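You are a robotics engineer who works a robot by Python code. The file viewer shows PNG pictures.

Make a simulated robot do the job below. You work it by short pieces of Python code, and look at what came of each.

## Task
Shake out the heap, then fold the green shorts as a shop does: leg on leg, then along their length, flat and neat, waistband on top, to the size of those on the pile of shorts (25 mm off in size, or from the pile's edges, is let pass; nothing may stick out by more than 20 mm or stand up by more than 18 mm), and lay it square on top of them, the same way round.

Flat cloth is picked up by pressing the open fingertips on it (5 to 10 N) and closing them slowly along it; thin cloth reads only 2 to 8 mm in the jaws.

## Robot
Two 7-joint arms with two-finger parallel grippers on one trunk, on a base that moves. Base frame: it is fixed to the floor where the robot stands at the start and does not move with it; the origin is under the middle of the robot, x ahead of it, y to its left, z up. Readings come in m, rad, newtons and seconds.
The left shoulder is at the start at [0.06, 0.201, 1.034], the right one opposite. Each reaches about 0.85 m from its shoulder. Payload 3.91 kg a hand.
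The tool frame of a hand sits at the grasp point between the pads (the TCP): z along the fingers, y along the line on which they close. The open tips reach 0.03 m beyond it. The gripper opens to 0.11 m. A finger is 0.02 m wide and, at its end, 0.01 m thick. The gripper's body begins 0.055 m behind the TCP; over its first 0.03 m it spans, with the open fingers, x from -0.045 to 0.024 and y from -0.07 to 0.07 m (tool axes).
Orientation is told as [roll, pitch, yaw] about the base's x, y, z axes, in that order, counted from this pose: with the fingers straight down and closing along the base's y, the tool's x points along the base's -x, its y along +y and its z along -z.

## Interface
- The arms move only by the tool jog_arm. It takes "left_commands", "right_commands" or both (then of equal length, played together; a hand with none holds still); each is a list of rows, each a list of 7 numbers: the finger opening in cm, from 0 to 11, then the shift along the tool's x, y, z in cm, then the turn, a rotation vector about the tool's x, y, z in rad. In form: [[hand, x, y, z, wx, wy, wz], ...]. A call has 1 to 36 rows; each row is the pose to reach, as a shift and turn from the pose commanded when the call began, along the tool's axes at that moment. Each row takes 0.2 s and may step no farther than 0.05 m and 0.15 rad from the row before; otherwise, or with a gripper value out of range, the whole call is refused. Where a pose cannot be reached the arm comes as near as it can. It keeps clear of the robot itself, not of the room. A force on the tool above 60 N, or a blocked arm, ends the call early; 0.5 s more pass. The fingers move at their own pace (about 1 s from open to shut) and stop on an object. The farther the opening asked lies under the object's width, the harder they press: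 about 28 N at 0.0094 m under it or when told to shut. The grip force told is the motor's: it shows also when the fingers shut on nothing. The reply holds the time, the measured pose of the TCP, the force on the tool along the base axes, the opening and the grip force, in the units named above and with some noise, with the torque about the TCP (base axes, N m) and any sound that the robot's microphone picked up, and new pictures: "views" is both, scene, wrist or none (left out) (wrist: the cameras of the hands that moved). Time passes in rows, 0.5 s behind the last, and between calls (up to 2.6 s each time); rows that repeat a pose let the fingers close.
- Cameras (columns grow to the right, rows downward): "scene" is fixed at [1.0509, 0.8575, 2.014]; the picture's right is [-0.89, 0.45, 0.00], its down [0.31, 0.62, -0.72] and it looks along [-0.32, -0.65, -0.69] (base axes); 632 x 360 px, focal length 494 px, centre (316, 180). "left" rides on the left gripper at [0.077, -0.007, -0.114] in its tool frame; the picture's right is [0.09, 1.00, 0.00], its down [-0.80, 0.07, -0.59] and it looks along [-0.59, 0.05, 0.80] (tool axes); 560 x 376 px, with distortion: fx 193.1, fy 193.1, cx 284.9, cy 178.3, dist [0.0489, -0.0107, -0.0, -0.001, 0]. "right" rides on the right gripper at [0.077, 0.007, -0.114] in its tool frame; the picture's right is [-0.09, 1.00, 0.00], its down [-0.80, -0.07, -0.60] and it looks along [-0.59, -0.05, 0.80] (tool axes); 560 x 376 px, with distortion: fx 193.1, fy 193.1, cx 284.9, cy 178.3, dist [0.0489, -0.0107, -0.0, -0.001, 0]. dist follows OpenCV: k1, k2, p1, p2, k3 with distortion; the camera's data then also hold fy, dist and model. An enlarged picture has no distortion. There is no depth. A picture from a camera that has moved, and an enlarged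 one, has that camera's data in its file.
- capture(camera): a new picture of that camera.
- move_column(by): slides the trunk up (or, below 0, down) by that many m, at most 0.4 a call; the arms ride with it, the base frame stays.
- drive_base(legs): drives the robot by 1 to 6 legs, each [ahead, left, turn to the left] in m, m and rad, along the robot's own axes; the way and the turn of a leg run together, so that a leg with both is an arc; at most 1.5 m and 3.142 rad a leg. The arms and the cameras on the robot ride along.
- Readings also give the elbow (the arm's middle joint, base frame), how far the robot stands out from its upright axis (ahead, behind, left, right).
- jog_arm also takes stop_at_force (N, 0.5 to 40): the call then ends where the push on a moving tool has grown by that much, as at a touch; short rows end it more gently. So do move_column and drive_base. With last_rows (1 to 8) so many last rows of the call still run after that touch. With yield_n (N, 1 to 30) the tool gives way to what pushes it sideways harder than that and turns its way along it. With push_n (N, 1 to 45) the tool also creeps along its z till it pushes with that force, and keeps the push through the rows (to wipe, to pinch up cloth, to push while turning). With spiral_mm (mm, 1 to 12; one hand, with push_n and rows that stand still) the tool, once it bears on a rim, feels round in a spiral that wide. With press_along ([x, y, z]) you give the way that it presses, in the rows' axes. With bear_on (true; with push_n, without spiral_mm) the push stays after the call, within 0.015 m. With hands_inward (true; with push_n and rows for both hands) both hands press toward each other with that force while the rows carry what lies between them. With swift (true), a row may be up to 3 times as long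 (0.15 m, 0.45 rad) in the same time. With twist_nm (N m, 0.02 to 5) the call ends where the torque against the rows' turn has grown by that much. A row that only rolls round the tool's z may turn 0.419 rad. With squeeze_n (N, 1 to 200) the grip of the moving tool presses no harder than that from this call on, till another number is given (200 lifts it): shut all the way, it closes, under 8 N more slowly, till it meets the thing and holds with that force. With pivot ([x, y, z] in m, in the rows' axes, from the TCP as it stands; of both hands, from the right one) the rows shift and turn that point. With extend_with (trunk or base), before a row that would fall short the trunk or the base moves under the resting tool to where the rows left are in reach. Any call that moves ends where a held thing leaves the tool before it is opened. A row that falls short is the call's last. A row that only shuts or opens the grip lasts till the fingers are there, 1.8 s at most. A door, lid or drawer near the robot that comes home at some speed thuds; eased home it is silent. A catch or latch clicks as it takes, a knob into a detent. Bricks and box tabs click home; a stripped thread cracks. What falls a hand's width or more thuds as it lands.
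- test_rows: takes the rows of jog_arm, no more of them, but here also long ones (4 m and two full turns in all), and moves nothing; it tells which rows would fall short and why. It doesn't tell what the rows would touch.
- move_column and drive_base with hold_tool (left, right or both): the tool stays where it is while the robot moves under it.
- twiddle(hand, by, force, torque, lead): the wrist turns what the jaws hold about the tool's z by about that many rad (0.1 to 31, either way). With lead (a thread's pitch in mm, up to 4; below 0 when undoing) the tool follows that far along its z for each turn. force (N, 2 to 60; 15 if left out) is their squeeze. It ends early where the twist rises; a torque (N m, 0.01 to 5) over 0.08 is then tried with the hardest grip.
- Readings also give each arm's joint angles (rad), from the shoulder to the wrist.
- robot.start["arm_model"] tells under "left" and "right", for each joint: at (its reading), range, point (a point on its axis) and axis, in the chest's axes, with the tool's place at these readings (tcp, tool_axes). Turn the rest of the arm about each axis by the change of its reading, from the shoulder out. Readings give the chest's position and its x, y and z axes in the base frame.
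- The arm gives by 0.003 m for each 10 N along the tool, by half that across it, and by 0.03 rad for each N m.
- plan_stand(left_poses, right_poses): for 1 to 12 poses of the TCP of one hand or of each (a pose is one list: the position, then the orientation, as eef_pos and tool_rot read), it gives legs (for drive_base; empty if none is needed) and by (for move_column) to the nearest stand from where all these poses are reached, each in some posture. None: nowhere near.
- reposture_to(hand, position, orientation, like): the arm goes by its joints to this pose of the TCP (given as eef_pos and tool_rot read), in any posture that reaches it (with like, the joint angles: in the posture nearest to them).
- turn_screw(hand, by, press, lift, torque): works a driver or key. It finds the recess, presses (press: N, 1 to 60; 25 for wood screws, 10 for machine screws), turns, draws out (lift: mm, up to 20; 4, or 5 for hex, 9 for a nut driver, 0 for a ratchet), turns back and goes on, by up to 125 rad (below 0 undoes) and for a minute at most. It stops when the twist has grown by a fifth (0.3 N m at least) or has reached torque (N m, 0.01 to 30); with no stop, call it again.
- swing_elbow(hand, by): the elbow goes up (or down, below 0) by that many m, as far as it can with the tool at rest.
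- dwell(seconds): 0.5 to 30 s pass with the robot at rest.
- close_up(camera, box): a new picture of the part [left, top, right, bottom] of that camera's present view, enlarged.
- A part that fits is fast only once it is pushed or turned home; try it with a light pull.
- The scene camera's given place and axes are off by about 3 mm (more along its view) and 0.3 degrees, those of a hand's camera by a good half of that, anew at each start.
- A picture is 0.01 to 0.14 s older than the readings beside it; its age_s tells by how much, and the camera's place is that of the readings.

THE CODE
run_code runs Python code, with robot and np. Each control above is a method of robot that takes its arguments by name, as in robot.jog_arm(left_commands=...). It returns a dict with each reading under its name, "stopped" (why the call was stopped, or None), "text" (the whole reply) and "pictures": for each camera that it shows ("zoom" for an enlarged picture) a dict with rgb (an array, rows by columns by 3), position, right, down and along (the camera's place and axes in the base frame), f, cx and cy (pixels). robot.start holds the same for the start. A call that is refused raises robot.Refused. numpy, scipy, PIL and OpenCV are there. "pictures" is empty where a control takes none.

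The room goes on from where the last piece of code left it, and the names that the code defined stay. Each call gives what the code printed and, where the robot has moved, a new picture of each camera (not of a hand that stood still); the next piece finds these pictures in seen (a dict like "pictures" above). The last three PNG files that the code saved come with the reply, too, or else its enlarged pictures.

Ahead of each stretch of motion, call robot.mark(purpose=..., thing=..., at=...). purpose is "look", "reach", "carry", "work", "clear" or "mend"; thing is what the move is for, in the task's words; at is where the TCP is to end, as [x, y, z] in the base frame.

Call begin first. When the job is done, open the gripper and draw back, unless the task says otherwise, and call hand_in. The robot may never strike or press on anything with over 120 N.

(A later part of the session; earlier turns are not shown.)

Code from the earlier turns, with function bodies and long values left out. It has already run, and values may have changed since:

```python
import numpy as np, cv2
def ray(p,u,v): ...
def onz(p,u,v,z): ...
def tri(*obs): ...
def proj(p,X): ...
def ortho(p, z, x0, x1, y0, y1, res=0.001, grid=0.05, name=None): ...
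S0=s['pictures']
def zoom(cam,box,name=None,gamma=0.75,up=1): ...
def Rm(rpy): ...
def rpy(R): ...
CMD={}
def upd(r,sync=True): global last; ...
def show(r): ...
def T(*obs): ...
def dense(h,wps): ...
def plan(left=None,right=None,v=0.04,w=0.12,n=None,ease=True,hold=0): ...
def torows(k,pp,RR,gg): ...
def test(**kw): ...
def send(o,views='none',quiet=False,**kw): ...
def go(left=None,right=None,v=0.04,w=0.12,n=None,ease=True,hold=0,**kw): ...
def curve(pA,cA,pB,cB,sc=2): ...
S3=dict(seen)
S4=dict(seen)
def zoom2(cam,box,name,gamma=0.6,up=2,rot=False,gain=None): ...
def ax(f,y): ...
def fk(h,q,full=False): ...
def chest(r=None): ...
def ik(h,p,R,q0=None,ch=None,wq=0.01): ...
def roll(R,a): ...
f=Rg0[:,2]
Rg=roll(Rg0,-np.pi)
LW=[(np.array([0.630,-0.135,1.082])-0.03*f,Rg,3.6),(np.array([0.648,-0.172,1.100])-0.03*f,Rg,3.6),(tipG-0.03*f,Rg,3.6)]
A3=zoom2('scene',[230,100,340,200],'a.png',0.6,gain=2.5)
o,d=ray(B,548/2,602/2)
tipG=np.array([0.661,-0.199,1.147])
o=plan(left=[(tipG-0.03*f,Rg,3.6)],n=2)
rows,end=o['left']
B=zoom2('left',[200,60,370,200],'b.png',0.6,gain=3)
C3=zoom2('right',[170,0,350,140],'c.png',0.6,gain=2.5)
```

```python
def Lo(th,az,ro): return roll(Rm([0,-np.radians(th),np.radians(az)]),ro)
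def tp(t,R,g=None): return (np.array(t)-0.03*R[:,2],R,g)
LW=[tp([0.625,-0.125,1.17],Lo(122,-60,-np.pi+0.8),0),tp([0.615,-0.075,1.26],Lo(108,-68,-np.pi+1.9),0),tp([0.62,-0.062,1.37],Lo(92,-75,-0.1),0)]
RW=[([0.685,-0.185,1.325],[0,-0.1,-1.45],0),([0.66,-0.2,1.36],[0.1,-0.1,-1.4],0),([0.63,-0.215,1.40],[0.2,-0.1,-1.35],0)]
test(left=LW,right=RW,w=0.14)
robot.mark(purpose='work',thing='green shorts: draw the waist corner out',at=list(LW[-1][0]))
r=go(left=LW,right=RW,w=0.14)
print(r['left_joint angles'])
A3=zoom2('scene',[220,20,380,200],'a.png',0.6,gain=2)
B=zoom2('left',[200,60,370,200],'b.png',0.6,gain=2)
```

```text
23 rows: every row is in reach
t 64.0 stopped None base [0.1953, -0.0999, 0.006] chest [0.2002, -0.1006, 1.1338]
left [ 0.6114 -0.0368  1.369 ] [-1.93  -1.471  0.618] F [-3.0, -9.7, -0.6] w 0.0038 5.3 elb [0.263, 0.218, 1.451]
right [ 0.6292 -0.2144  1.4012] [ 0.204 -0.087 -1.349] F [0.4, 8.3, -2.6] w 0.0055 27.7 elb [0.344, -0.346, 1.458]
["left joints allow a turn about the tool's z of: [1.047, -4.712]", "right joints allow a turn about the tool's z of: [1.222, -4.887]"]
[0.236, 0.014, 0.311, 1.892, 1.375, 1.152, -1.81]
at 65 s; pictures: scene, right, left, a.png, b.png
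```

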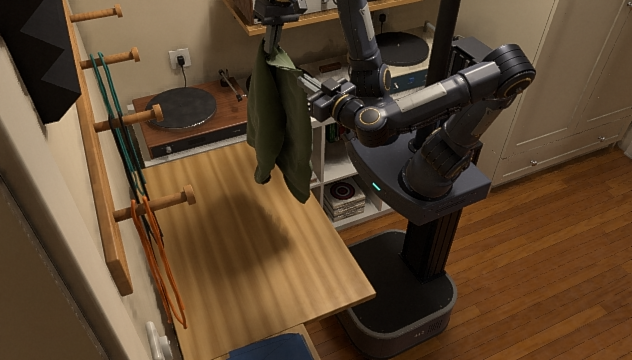

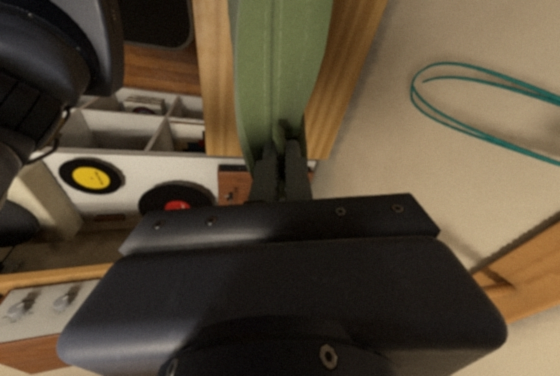

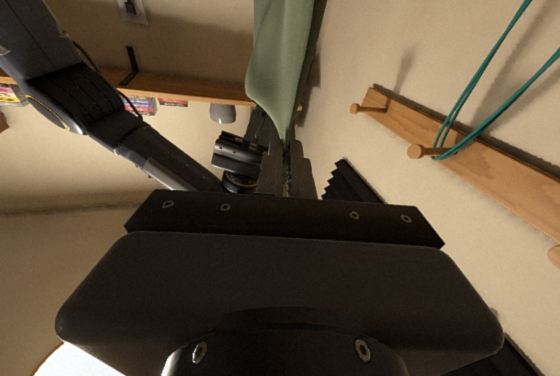

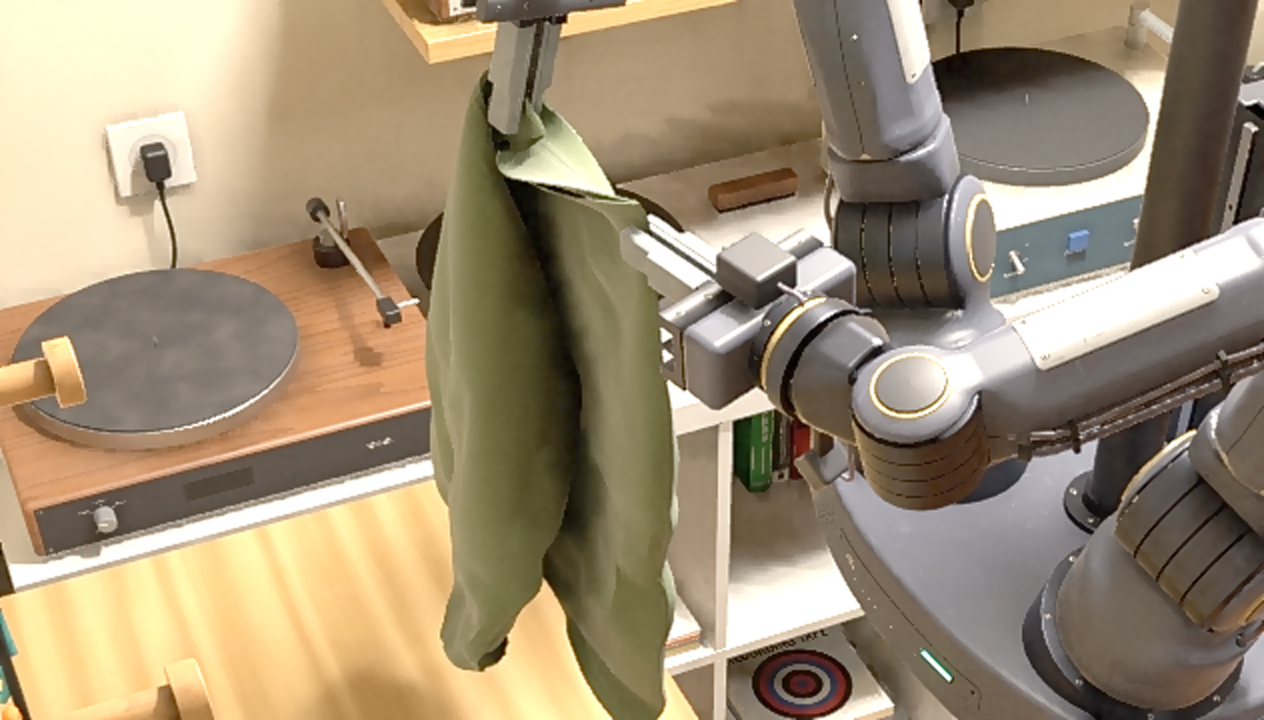

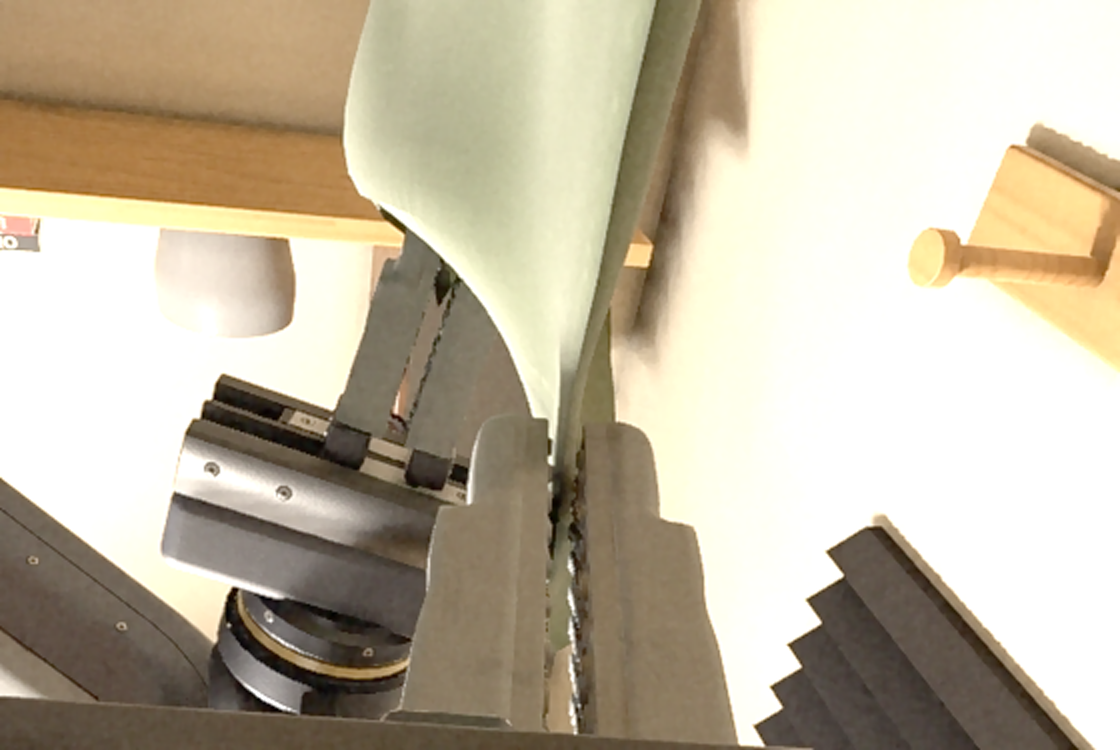

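```python
print('wall shelf corner',tri((S0['scene'],249,33),(S3['left'],149,168),(S4['left'],213,149)))
print('peg tip',tri((S0['scene'],194,196),(S0['scene'],194,196),(seen['left'],555,255)), tri((S0['scene'],161,113),(seen['left'],410,151)))
Rr=ax([0.25,0.85,-0.45],[1,0,0]);print(Rr.round(2),CMD['right'][1].round(2))
LW=[tp([0.63,-0.04,1.41],Lo(92,-75,-0.1),0),tp([0.66,0.01,1.47],Lo(90,-70,0),0)]
RW=[([0.63,-0.28,1.40],[0.5,-0.1,-1.45],6),([0.60,-0.34,1.24],Rr,7)]
test(left=LW,right=RW)
q,e,pts=ik('right',RW[-1][0],Rr);print(q.round(2),e,pts.round(2))
```

```text
wall shelf corner (array([ 0.51002303, -0.77536957,  1.14244962]), [0.001, 0.0023, 0.0025])
peg tip (array([0.94011527, 0.10185005, 1.35301145]), [0.0547, 0.0547, 0.1094]) (array([ 0.92236915, -0.14166015,  1.38729524]), [0.0551, 0.0551])
[[ 0.    0.97  0.25]
 [ 0.47 -0.22  0.86]
 [ 0.88  0.12 -0.45]] [[-0.22  0.95  0.22]
 [ 0.97  0.23 -0.05]
 [-0.1   0.2  -0.98]]
14 rows: every row is in reach
[-0.09  0.06 -0.54  1.77  0.8   1.45  1.06] 6.013457849575459e-06 [[ 0.26 -0.25  0.98]
 [ 0.26 -0.3   1.13]
 [ 0.26 -0.34  1.23]
 [ 0.28 -0.42  1.45]
 [ 0.36 -0.45  1.41]
 [ 0.55 -0.52  1.33]
 [ 0.57 -0.46  1.3 ]]
at 68 s; pictures: scene
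```

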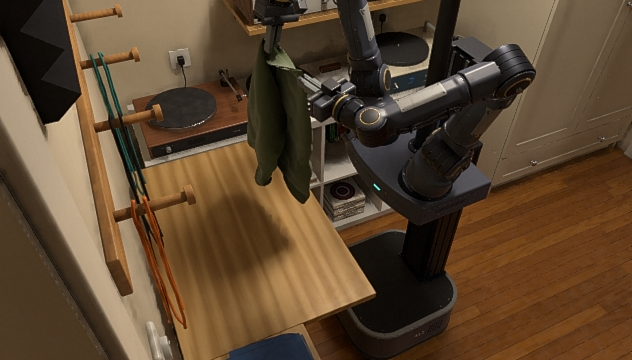

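```python
def grip(**gs):
    o={}
    kw={k:v for k,v in gs.items() if k not in ('left','right')}
    for h in ('left','right'):
        if h in gs:
            p,R,_=CMD[h];o[h]=([[float(gs[h]),0,0,0,0,0,0]],(p,R,float(gs[h])))
    return send(o,**kw)
def prepend_grip(o,**gs):
    for h,(rows,end) in o.items():
        rows.insert(0,[float(gs.get(h,CMD[h][2])),0,0,0,0,0,0])
    return o
def setg(h,g): CMD[h]=(CMD[h][0],CMD[h][1],float(g))
robot.mark(purpose='reach',thing='other waist corner of the green shorts',at=list(RW[-1][0]))
setg('right',4)
o=prepend_grip(plan(left=LW,right=RW,v=0.035))
r=send(o)
A3=zoom2('scene',[200,20,380,220],'a.png',0.6,gain=2)
```

```text
t 71.9 stopped None base [0.1953, -0.0999, 0.006] chest [0.2002, -0.1009, 1.1338]
left [0.6503 0.0365 1.4706] [ 1.133 -1.571 -2.353] F [-3.0, -2.2, -1.9] w 0.0036 5.1 elb [0.266, 0.218, 1.451]
right [ 0.6002 -0.3411  1.2406] [ 0.257  1.087 -1.567] F [0.2, -0.7, -0.5] w 0.0683 0.0 elb [0.277, -0.416, 1.452]
["left joints allow a turn about the tool's z of: [1.396, -4.363]", "right joints allow a turn about the tool's z of: [1.92, -4.014]"]
at 72 s; pictures: scene, right, left, a.png
```

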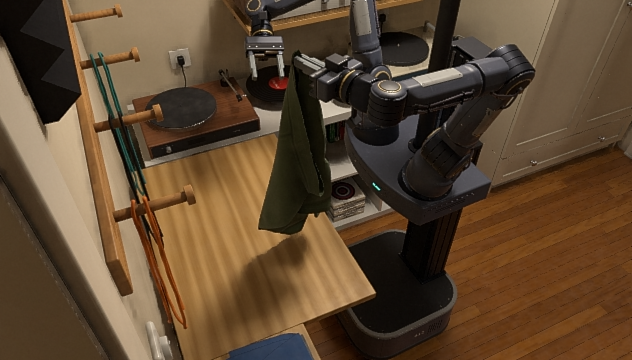

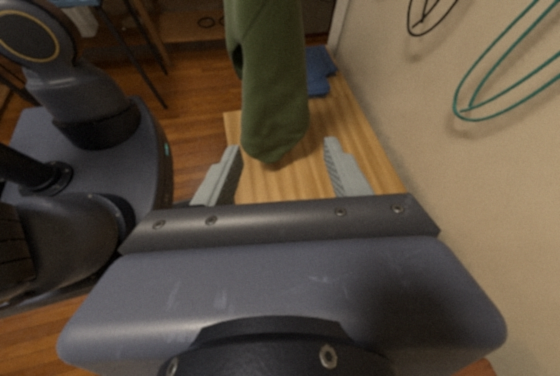

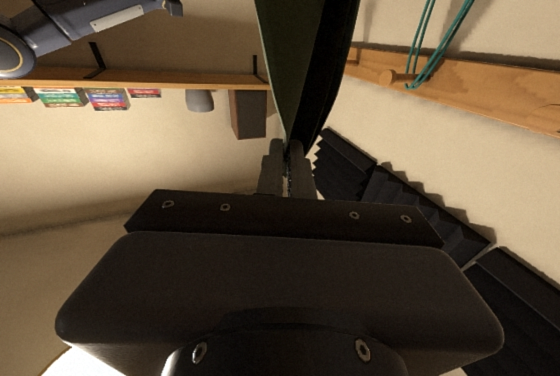

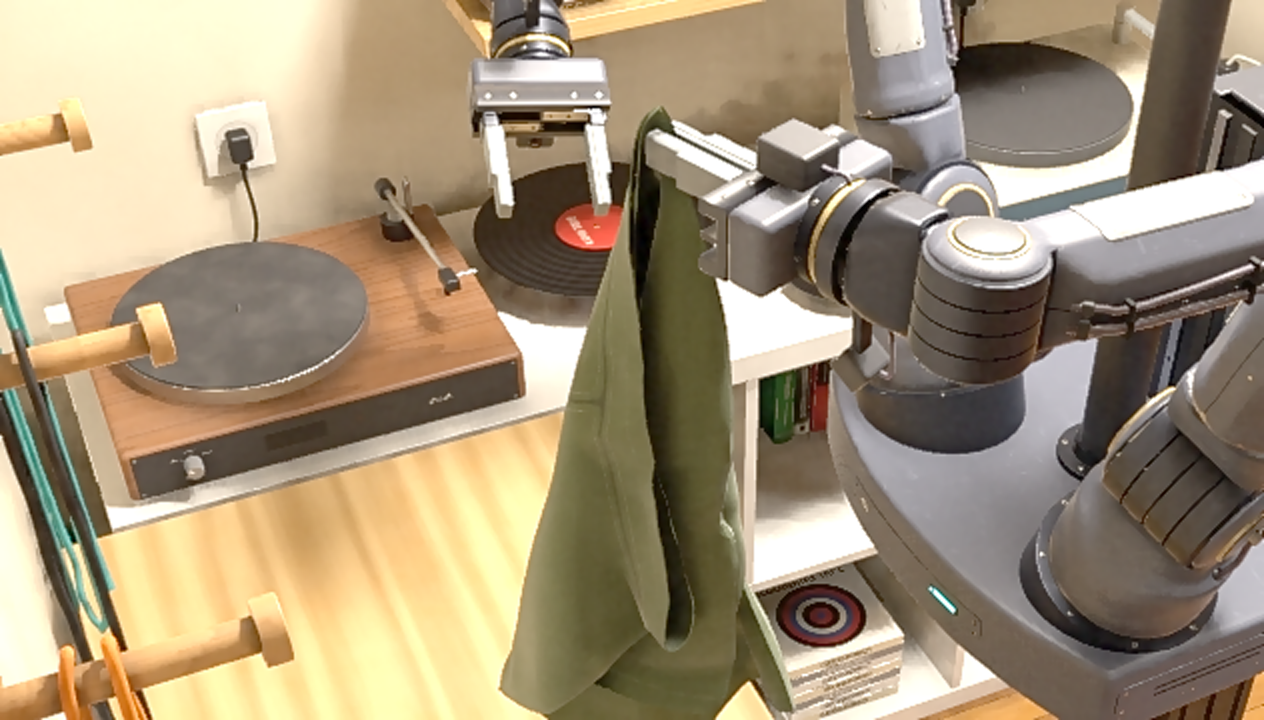

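```python
S5=dict(seen)
A4=zoom2('scene',[250,130,350,240],'a.png',0.6,gain=3)
C4=zoom2('right',[200,0,340,170],'c.png',0.6,gain=2)
B4=zoom2('left',[220,0,400,150],'b.png',0.6,gain=5)
```

```text
at 77 s; pictures: a.png, c.png, b.png
```

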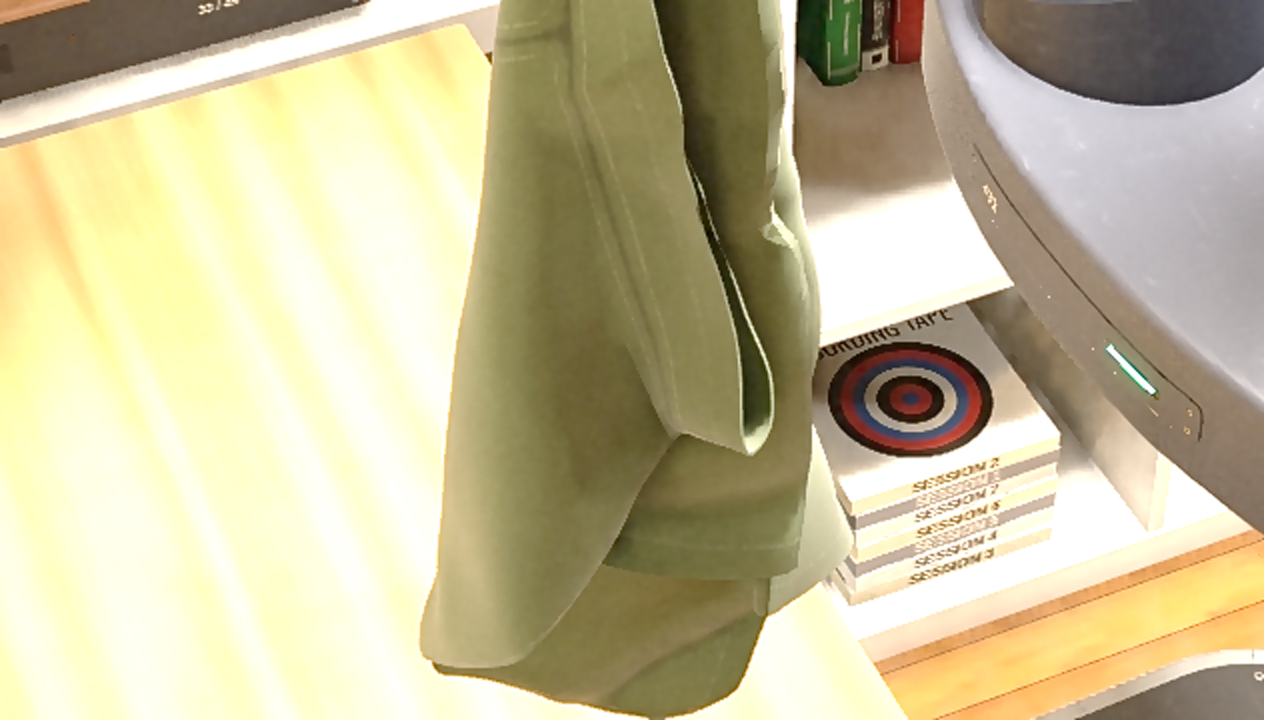

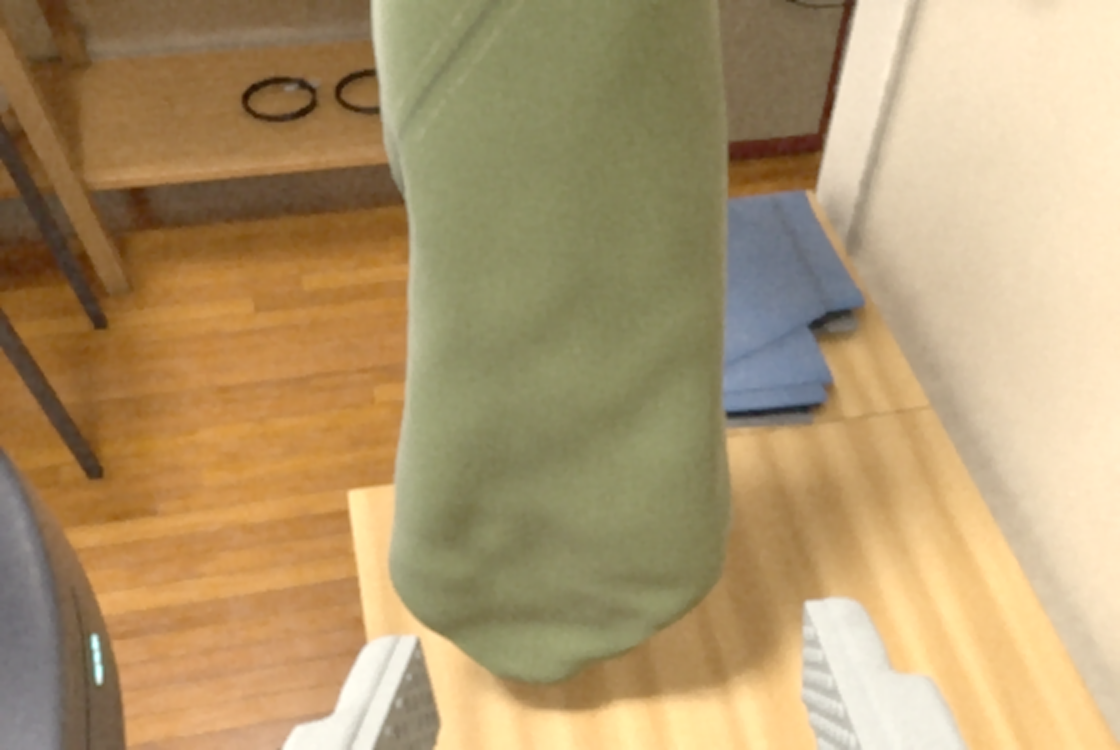

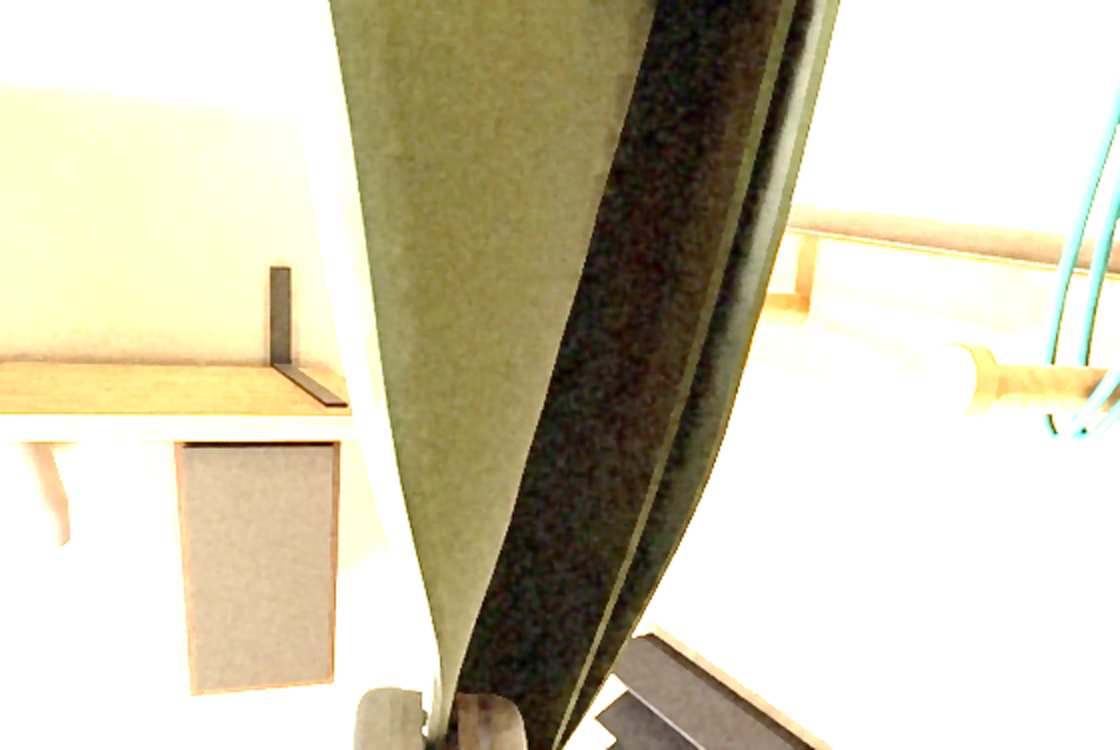

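```python
o_,d_=ray(A4,375,225)
for t in np.arange(1.1,1.4,0.05): X=o_+t*d_; print(X.round(3),np.linalg.norm(X-[0.66,0.01,1.47]).round(3))
Rr=ax([0.25,0.95,-0.05],[1,0,0])
LW=[tp([0.64,0.0,1.44],Lo(35,-115,0),0)]
RW=[([0.60,-0.29,1.13],Rr,7)]
test(left=LW,right=RW,w=0.1)
q,e,pts=ik('left',LW[-1][0],LW[-1][1]);print(q.round(2),e)
```

```text
[0.704 0.175 1.225] 0.299
[0.688 0.143 1.189] 0.313
[0.672 0.112 1.153] 0.333
[0.657 0.081 1.117] 0.36
[0.641 0.05  1.081] 0.391
[0.625 0.019 1.045] 0.426
14 rows: left hand would fall short: row 11, 12, 13, 14 (row 11: joint 6 at its end (1 is at the shoulder); short by 0.002 m and 0.105 rad; no clear posture reaches the last pose from here; it does with the base 0.141 m ahead and 0.141 to the left; it does with the tool turned by [-0.175, -0.384, 0.297] rad about the base axes; with extend_with the robot looks for a place from which the rows are in reach)
[ 0.01  0.48  0.75  0.67  0.    1.98 -1.28] 0.02590127376085492
at 80 s; pictures: scene
```

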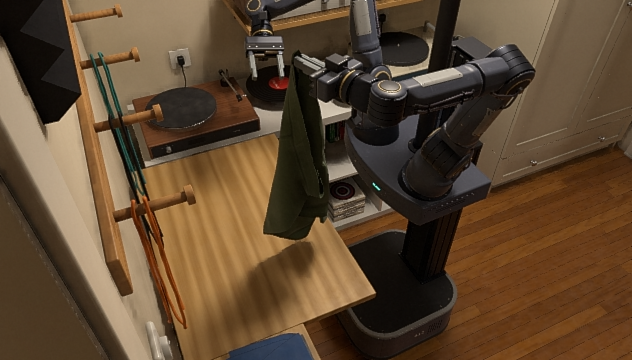

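```python
for th in (35,45,55):
    for az in (-80,-100,-120):
        for t in ([0.64,0.0,1.44],[0.60,-0.05,1.42],[0.62,-0.08,1.40]):
            p,R,_=tp(t,Lo(th,az,0));q,e,pts=ik('left',p,R)
            print(th,az,t,q.round(2),round(e,3))
A4=zoom2('scene',[250,130,350,240],'a.png',0.6,gain=3)
```

```text
35 -80 [0.64, 0.0, 1.44] [-0.36  0.36  0.03  0.66  0.2   1.92 -0.94] 0.0
35 -80 [0.6, -0.05, 1.42] [-0.35  0.23  0.25  0.97  0.1   1.72 -0.81] 0.0
35 -80 [0.62, -0.08, 1.4] [-0.42  0.29  0.19  0.99  0.1   1.64 -0.81] 0.0
35 -100 [0.64, 0.0, 1.44] [-0.05  0.45  0.64  0.63  0.    1.98 -1.1 ] 0.013
35 -100 [0.6, -0.05, 1.42] [-0.38  0.37  0.15  0.77  0.23  1.95 -1.12] 0.0
35 -100 [0.62, -0.08, 1.4] [-0.43  0.43  0.11  0.79  0.24  1.87 -1.12] 0.0
35 -120 [0.64, 0.0, 1.44] [ 0.03  0.49  0.77  0.68  0.    1.98 -1.34] 0.03
35 -120 [0.6, -0.05, 1.42] [-0.06  0.49  0.8   0.77  0.    1.98 -1.23] 0.014
35 -120 [0.62, -0.08, 1.4] [-0.19  0.57  0.66  0.7   0.    1.98 -1.25] 0.01
45 -80 [0.64, 0.0, 1.44] [-0.18  0.26  0.17  0.85  0.32  1.75 -0.98] 0.0
45 -80 [0.6, -0.05, 1.42] [-0.15  0.14  0.34  1.13  0.26  1.56 -0.9 ] 0.0
45 -80 [0.62, -0.08, 1.4] [-0.24  0.2   0.29  1.15  0.25  1.47 -0.89] 0.0
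45 -100 [0.64, 0.0, 1.44] [ 0.1   0.52  0.9   0.61  0.01  1.98 -1.03] 0.004
45 -100 [0.6, -0.05, 1.42] [-0.23  0.32  0.23  0.91  0.38  1.83 -1.16] 0.0
45 -100 [0.62, -0.08, 1.4] [-0.28  0.38  0.2   0.92  0.37  1.76 -1.17] 0.0
45 -120 [0.64, 0.0, 1.44] [ 0.18  0.59  1.07  0.67  0.    1.98 -1.21] 0.026
45 -120 [0.6, -0.05, 1.42] [ 0.08  0.58  1.06  0.75  0.    1.98 -1.13] 0.008
45 -120 [0.62, -0.08, 1.4] [-0.05  0.65  0.92  0.68  0.01  1.98 -1.17] 0.004
55 -80 [0.64, 0.0, 1.44] [-0.01  0.19  0.24  1.01  0.49  1.62 -1.08] 0.0
55 -80 [0.6, -0.05, 1.42] [ 0.01  0.07  0.39  1.27  0.47  1.43 -1.04] 0.0
55 -80 [0.62, -0.08, 1.4] [-0.08  0.14  0.35  1.3   0.44  1.33 -1.03] 0.0
55 -100 [0.64, 0.0, 1.44] [-0.09  0.43  0.16  0.69  0.6   1.96 -1.23] 0.0
55 -100 [0.6, -0.05, 1.42] [-0.09  0.27  0.29  1.04  0.54  1.74 -1.24] 0.0
55 -100 [0.62, -0.08, 1.4] [-0.15  0.34  0.26  1.05  0.53  1.66 -1.25] 0.0
55 -120 [0.64, 0.0, 1.44] [ 0.25  0.69  1.28  0.65  0.    1.98 -1.11] 0.019
55 -120 [0.6, -0.05, 1.42] [ 0.15  0.66  1.16  0.74  0.07  1.98 -1.09] 0.0
55 -120 [0.62, -0.08, 1.4] [-0.14  0.59  0.43  0.72  0.46  1.98 -1.32] 0.0
at 83 s; pictures: a.png
```

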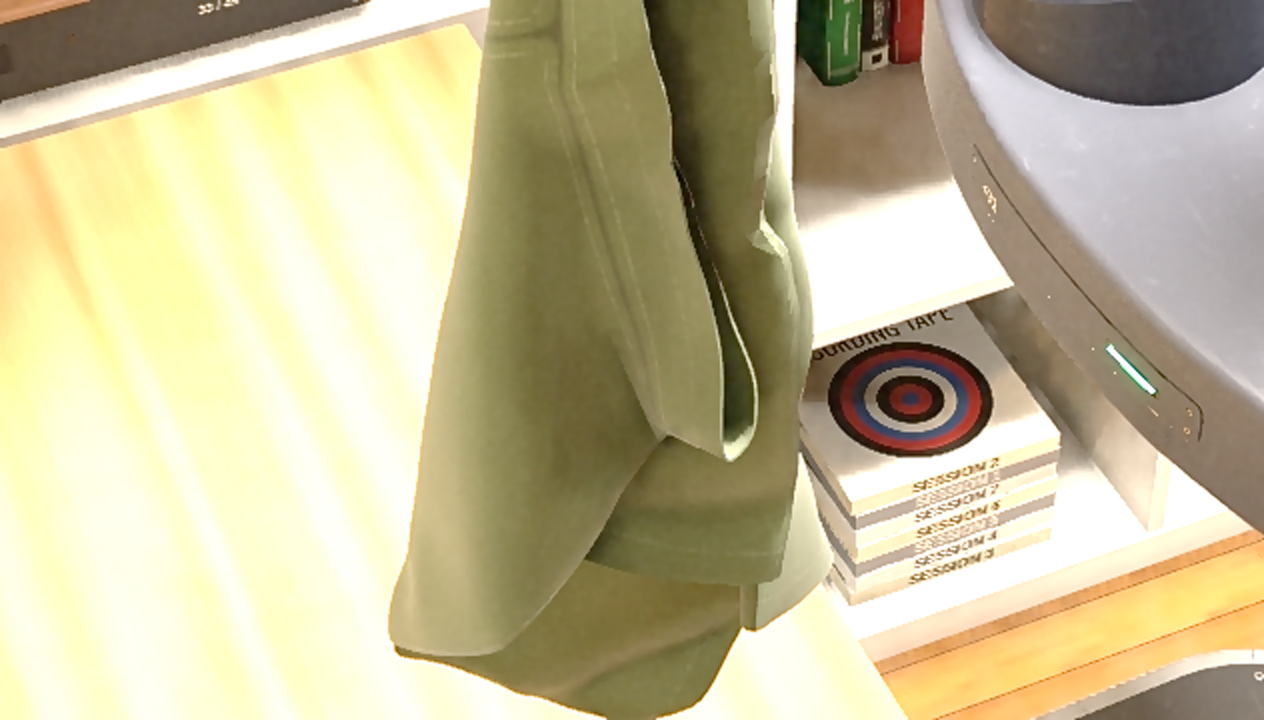

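```python
LW=[tp([0.615,-0.05,1.425],Lo(33,-85,0.35),0)]
RW=[([0.58,-0.33,1.10],Rr,7)]
test(left=LW,right=RW,w=0.08)
r=go(left=LW,right=RW,w=0.08)
print(r['left_joint angles'],r['right_joint angles'])
```

```text
16 rows: every row is in reach
t 90.4 stopped None base [0.1953, -0.0999, 0.006] chest [0.2007, -0.1013, 1.1341]
left [ 0.6142 -0.0355  1.4508] [ 0.225 -0.536 -1.89 ] F [-2.9, -2.7, -4.7] w 0.0036 5.0 elb [0.367, 0.181, 1.444]
right [ 0.5799 -0.3312  1.1005] [ 0.316  1.517 -1.513] F [0.0, -0.8, -0.4] w 0.0683 0.2 elb [0.431, -0.434, 1.394]
["left joints allow a turn about the tool's z of: [1.92, -4.363]", "right joints allow a turn about the tool's z of: [2.618, -3.491]"]
[-0.278, 0.339, 0.408, 0.815, 0.01, 1.831, -1.183] [0.197, 0.546, -0.616, 2.005, 1.162, 1.742, 0.367]
at 91 s; pictures: scene, right, left
```

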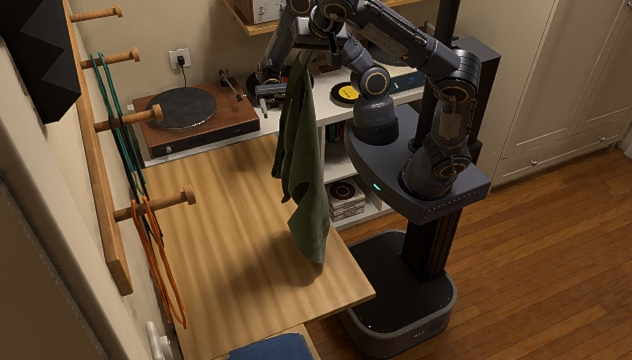

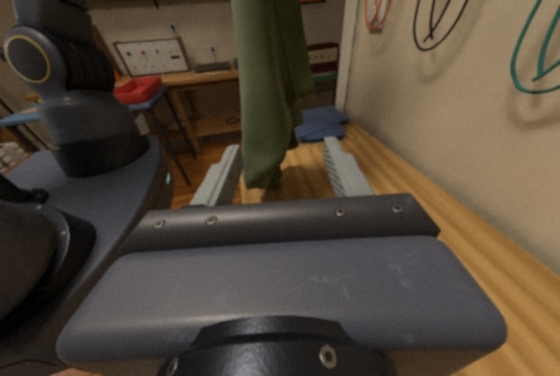

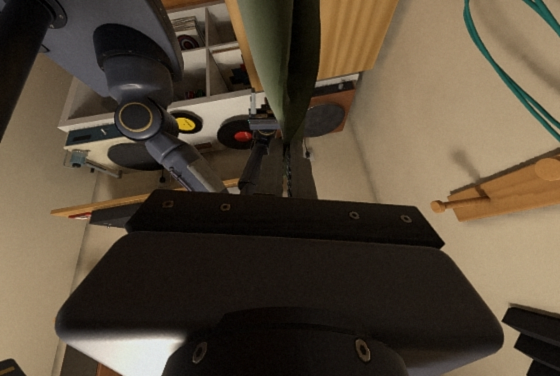

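```python
A5=zoom2('scene',[250,110,340,210],'a.png',0.6,gain=3)
C5=zoom2('right',[220,10,340,130],'c.png',0.6,gain=2)
```

```text
at 94 s; pictures: a.png, c.png
```

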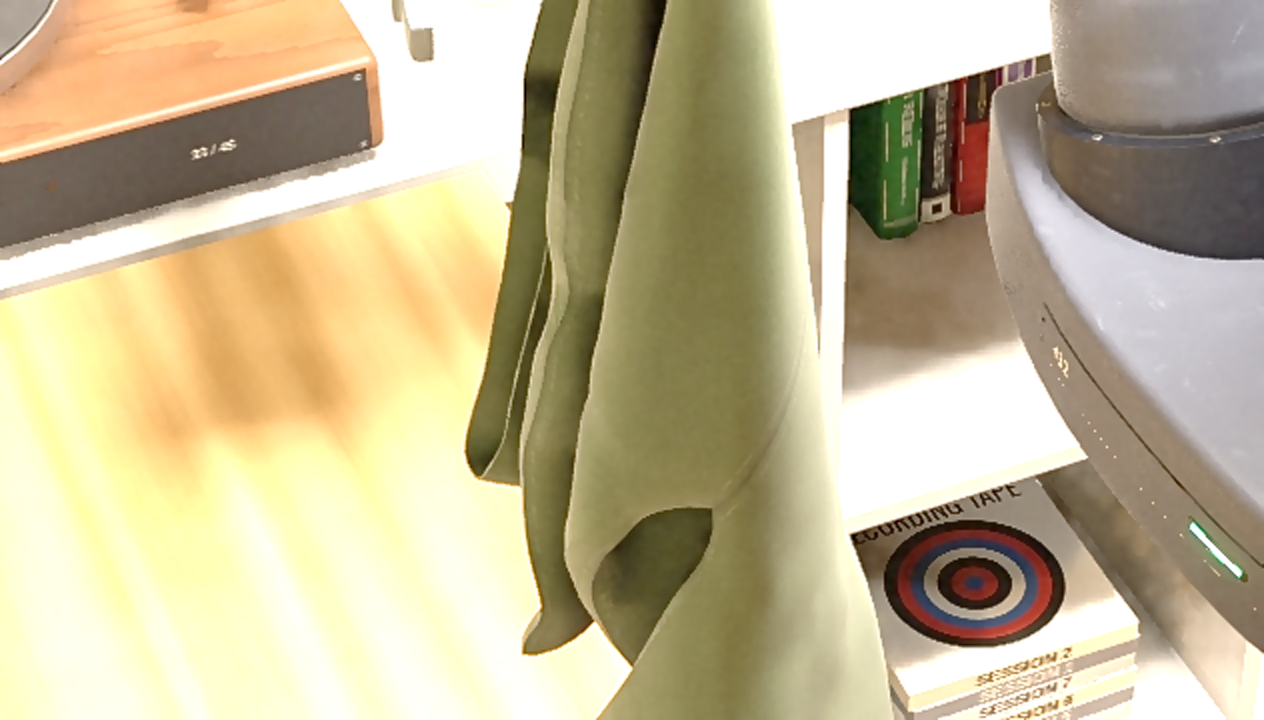

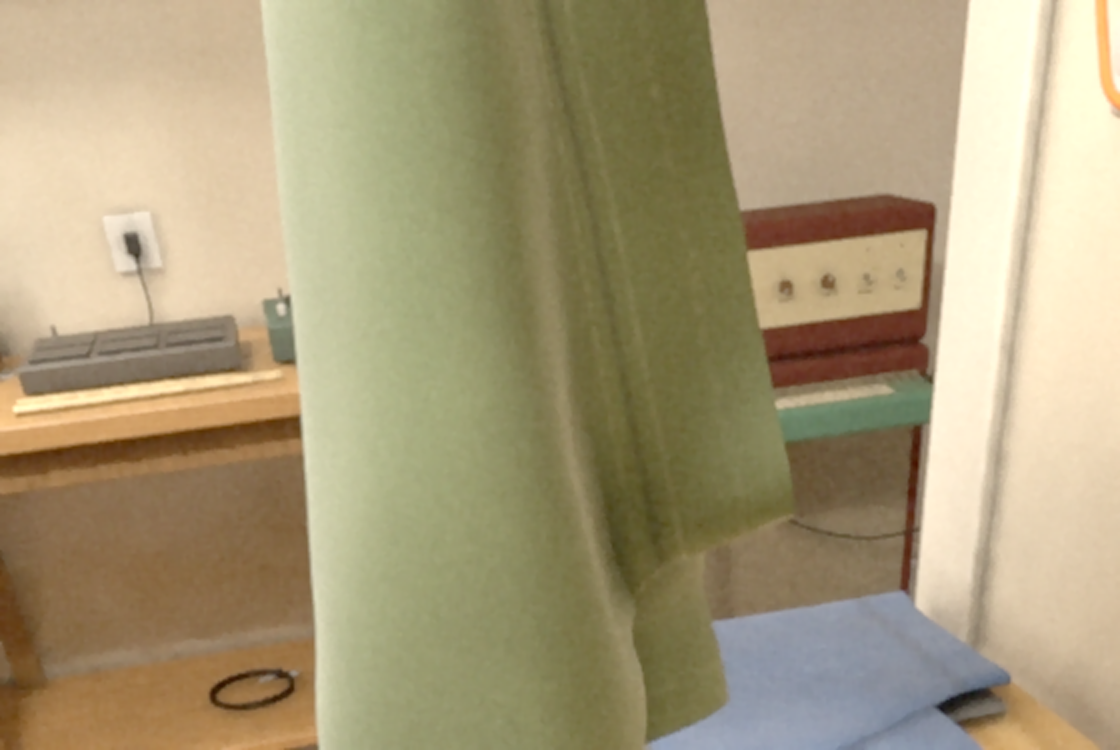

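```python
print('corner',T((A5,482,478),(C5,793,518)))
curve(C5,[(793,518),(750,535),(710,547),(680,555)],A5,[(482,478),(500,482),(520,485),(560,490)])
curve(C5,[(790,480),(770,370),(745,230),(725,130)],A5,[(467,450),(480,390),(495,310),(512,215),(523,140),(527,60)])
print('leg corner',T((A5,525,652),(C5,727,705)))
A6=zoom2('scene',[250,110,340,210],'a.png',0.6,gain=3)
C6=zoom2('right',[220,10,340,130],'c.png',0.6,gain=2)
```

```text
corner (array([ 0.7054, -0.0884,  1.0723]), [0.0016, 0.0016])
(793, 518) [ 0.7042 -0.087   1.072 ] [0.0, 0.0] [491. 480.]
(750, 535) [ 0.6928 -0.0828  1.0678] [0.0, 0.0] [523. 485.]
(710, 547) [ 0.6819 -0.0784  1.0648] [0.0, 0.0] [553. 489.]
(680, 555) [ 0.6762 -0.0777  1.0632] [0.0031, 0.0031] [560. 490.]
(790, 480) [ 0.6834 -0.1341  1.096 ] [0.0, 0.0] [488. 345.]
(770, 370) [ 0.6775 -0.1345  1.1208] [0.0, 0.0] [498. 292.]
(745, 230) [ 0.6708 -0.1356  1.1486] [0.0, 0.0] [509. 229.]
(725, 130) [ 0.6649 -0.1396  1.1666] [0.0, 0.0] [517. 182.]
leg corner (array([ 0.7008, -0.0564,  1.0039]), [0.0055, 0.0055])
at 98 s; pictures: a.png, c.png
```

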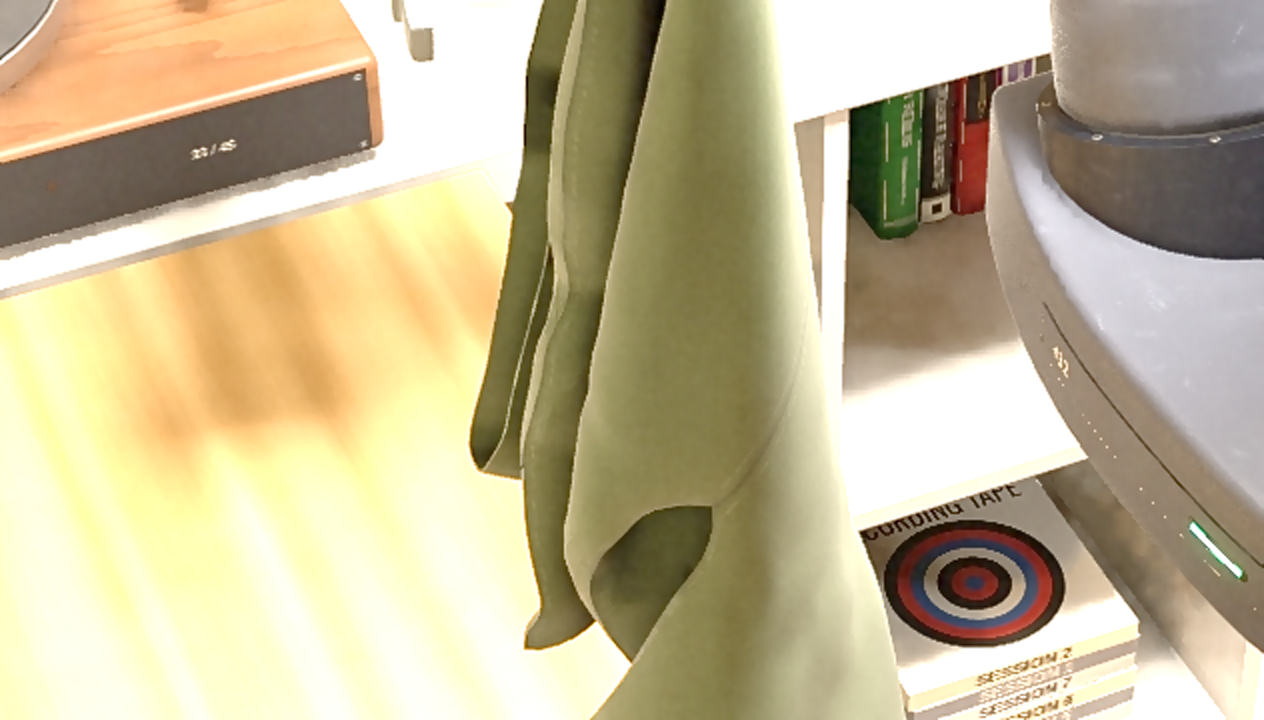

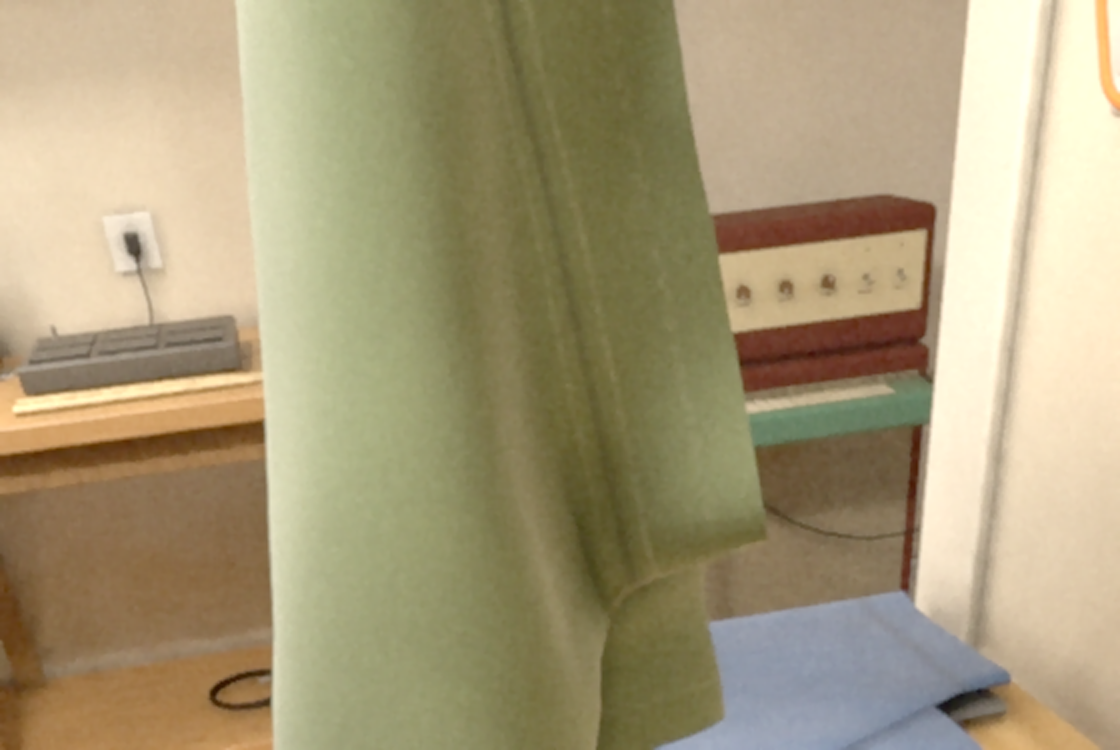

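```python
LW=[tp([0.64,-0.05,1.425],Lo(30,-70,1.8),0)]
Rr=ax([0.05,1,0.0],[1,0,0])
RW=[([0.61,-0.29,1.085],Rr,7)]
test(left=LW,right=RW,w=0.08)
r=go(left=LW,right=RW,w=0.08)
print(r['left_joint angles'],r['right_joint angles'])
```

```text
17 rows: every row is in reach
t 102.8 stopped None base [0.1953, -0.0999, 0.006] chest [0.201, -0.1013, 1.1344]
left [ 0.6355 -0.0372  1.4512] [ 0.513  0.113 -2.984] F [-3.0, -3.2, -6.2] w 0.0038 5.5 elb [0.379, 0.1791, 1.441]
right [ 0.61   -0.2905  1.0854] [ 1.12   1.571 -0.492] F [0.1, -1.2, -0.4] w 0.0683 0.0 elb [0.471, -0.429, 1.365]
["left joints allow a turn about the tool's z of: [0.698, -5.585]", "right joints allow a turn about the tool's z of: [2.618, -3.665]"]
[-0.253, 0.377, 0.56, 0.785, -0.218, 1.794, -2.363] [0.188, 0.695, -0.449, 1.848, 1.14, 1.759, 0.431]
at 103 s; pictures: scene, right, left
```

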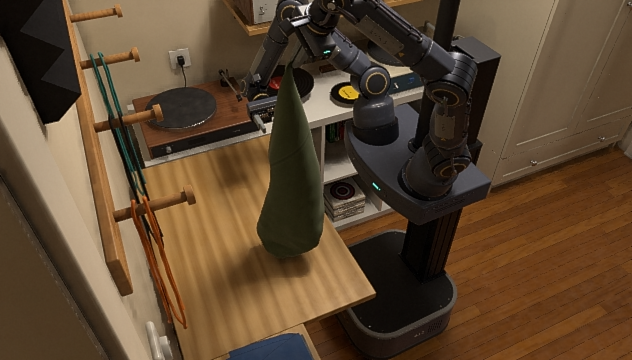

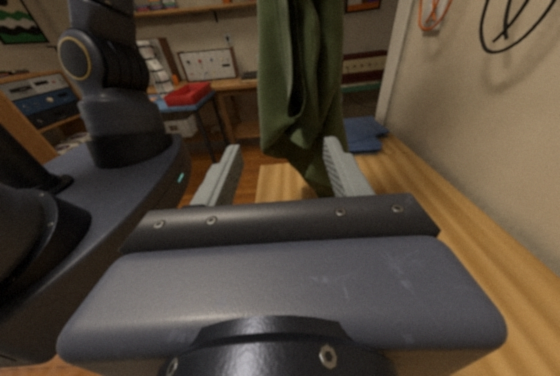

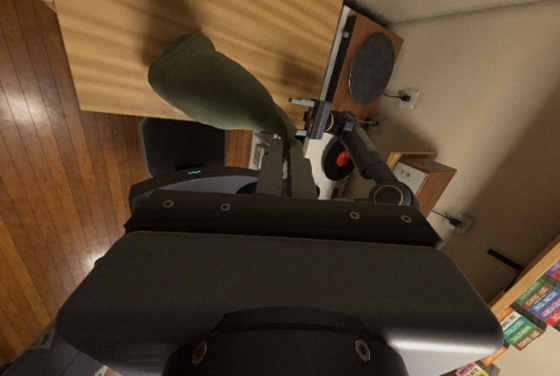

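```python
A5=zoom2('scene',[250,110,340,210],'a.png',0.6,gain=3)
C5=zoom2('right',[210,10,350,150],'c.png',0.6,gain=2)
```

```text
at 107 s; pictures: a.png, c.png
```

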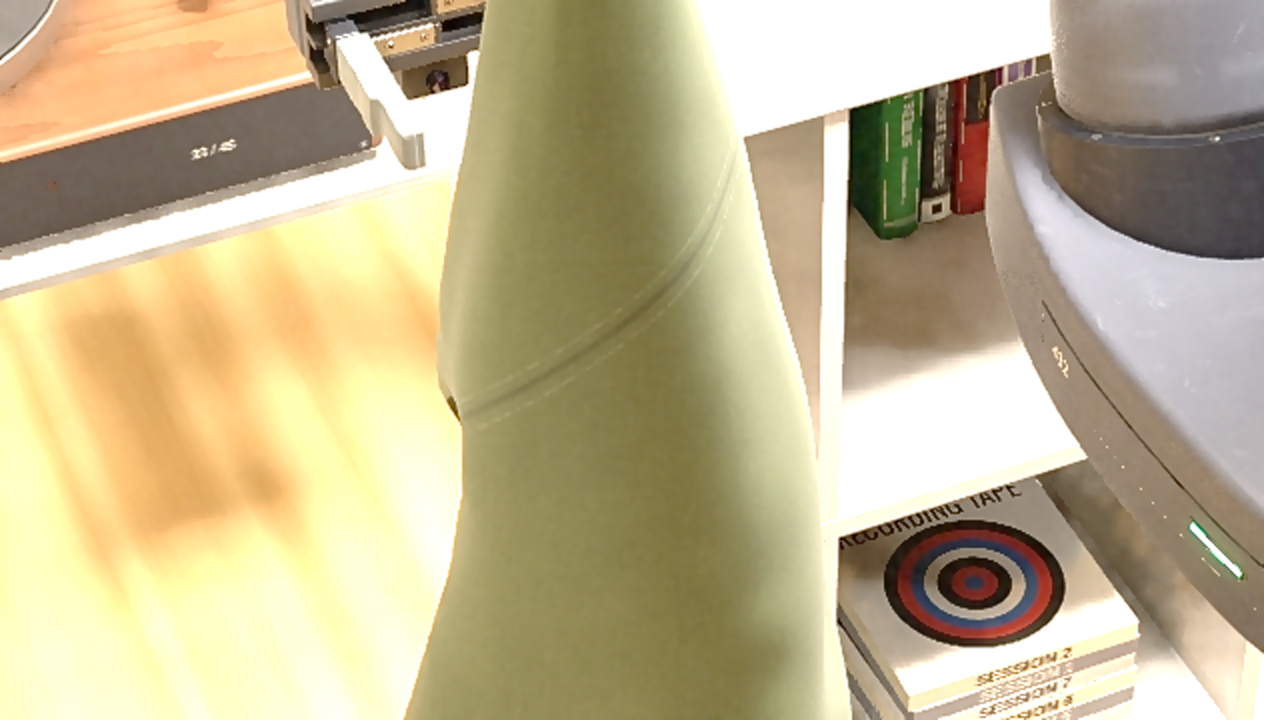

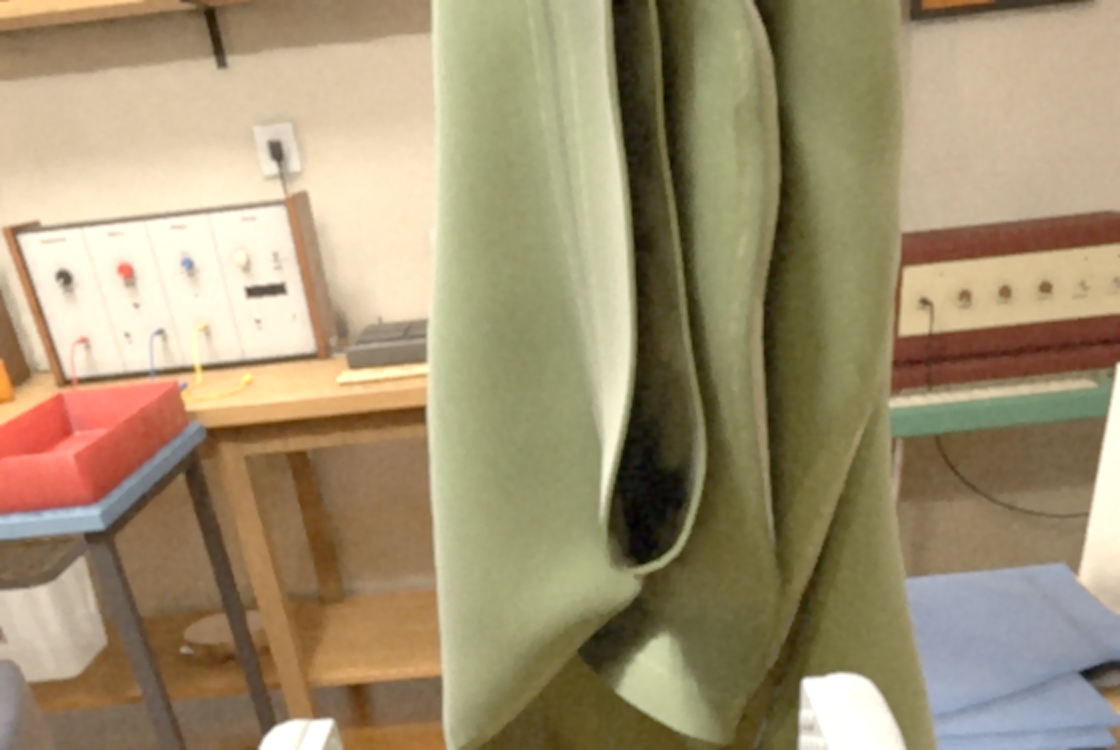

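```python
o_,d_=ray(C5,320,286)
for t in np.arange(0.22,0.38,0.02): X=o_+t*d_; print(X.round(3),np.linalg.norm(X-[0.64,-0.05,1.425]).round(3))
```

```text
[ 0.626 -0.198  1.09 ] 0.366
[ 0.627 -0.179  1.084] 0.365
[ 0.629 -0.16   1.077] 0.365
[ 0.63  -0.141  1.071] 0.366
[ 0.631 -0.122  1.064] 0.368
[ 0.633 -0.103  1.058] 0.371
[ 0.634 -0.085  1.051] 0.376
[ 0.636 -0.066  1.044] 0.381
at 107 s; pictures: none, as the robot has not moved
```

```python
Rr=ax([0.03,0.95,0.28],[1,0,0])
RW=[tp([0.627,-0.205,1.072],Rr,4.4)]
test(right=RW,v=0.025)
robot.mark(purpose='reach',thing='other waist corner of the green shorts',at=[0.63,-0.15,1.085])
r=go(right=RW,v=0.025)
C6=zoom2('right',[210,60,360,190],'c.png',0.6,gain=2)
```

```text
4 rows: every row is in reach
t 111.2 stopped None base [0.1953, -0.0999, 0.006] chest [0.2011, -0.1013, 1.1337]
left [ 0.6353 -0.0372  1.4513] [ 0.513  0.113 -2.984] F [-3.3, -3.1, -5.9] w 0.0038 5.3 elb [0.379, 0.179, 1.44]
right [ 0.6256 -0.2342  1.0644] [-3.115  1.281  1.567] F [0.5, -1.5, -0.2] w 0.0442 0.0 elb [0.513, -0.45, 1.3]
["right joints allow a turn about the tool's z of: [2.618, -3.491]"]
at 112 s; pictures: scene, right, c.png
```

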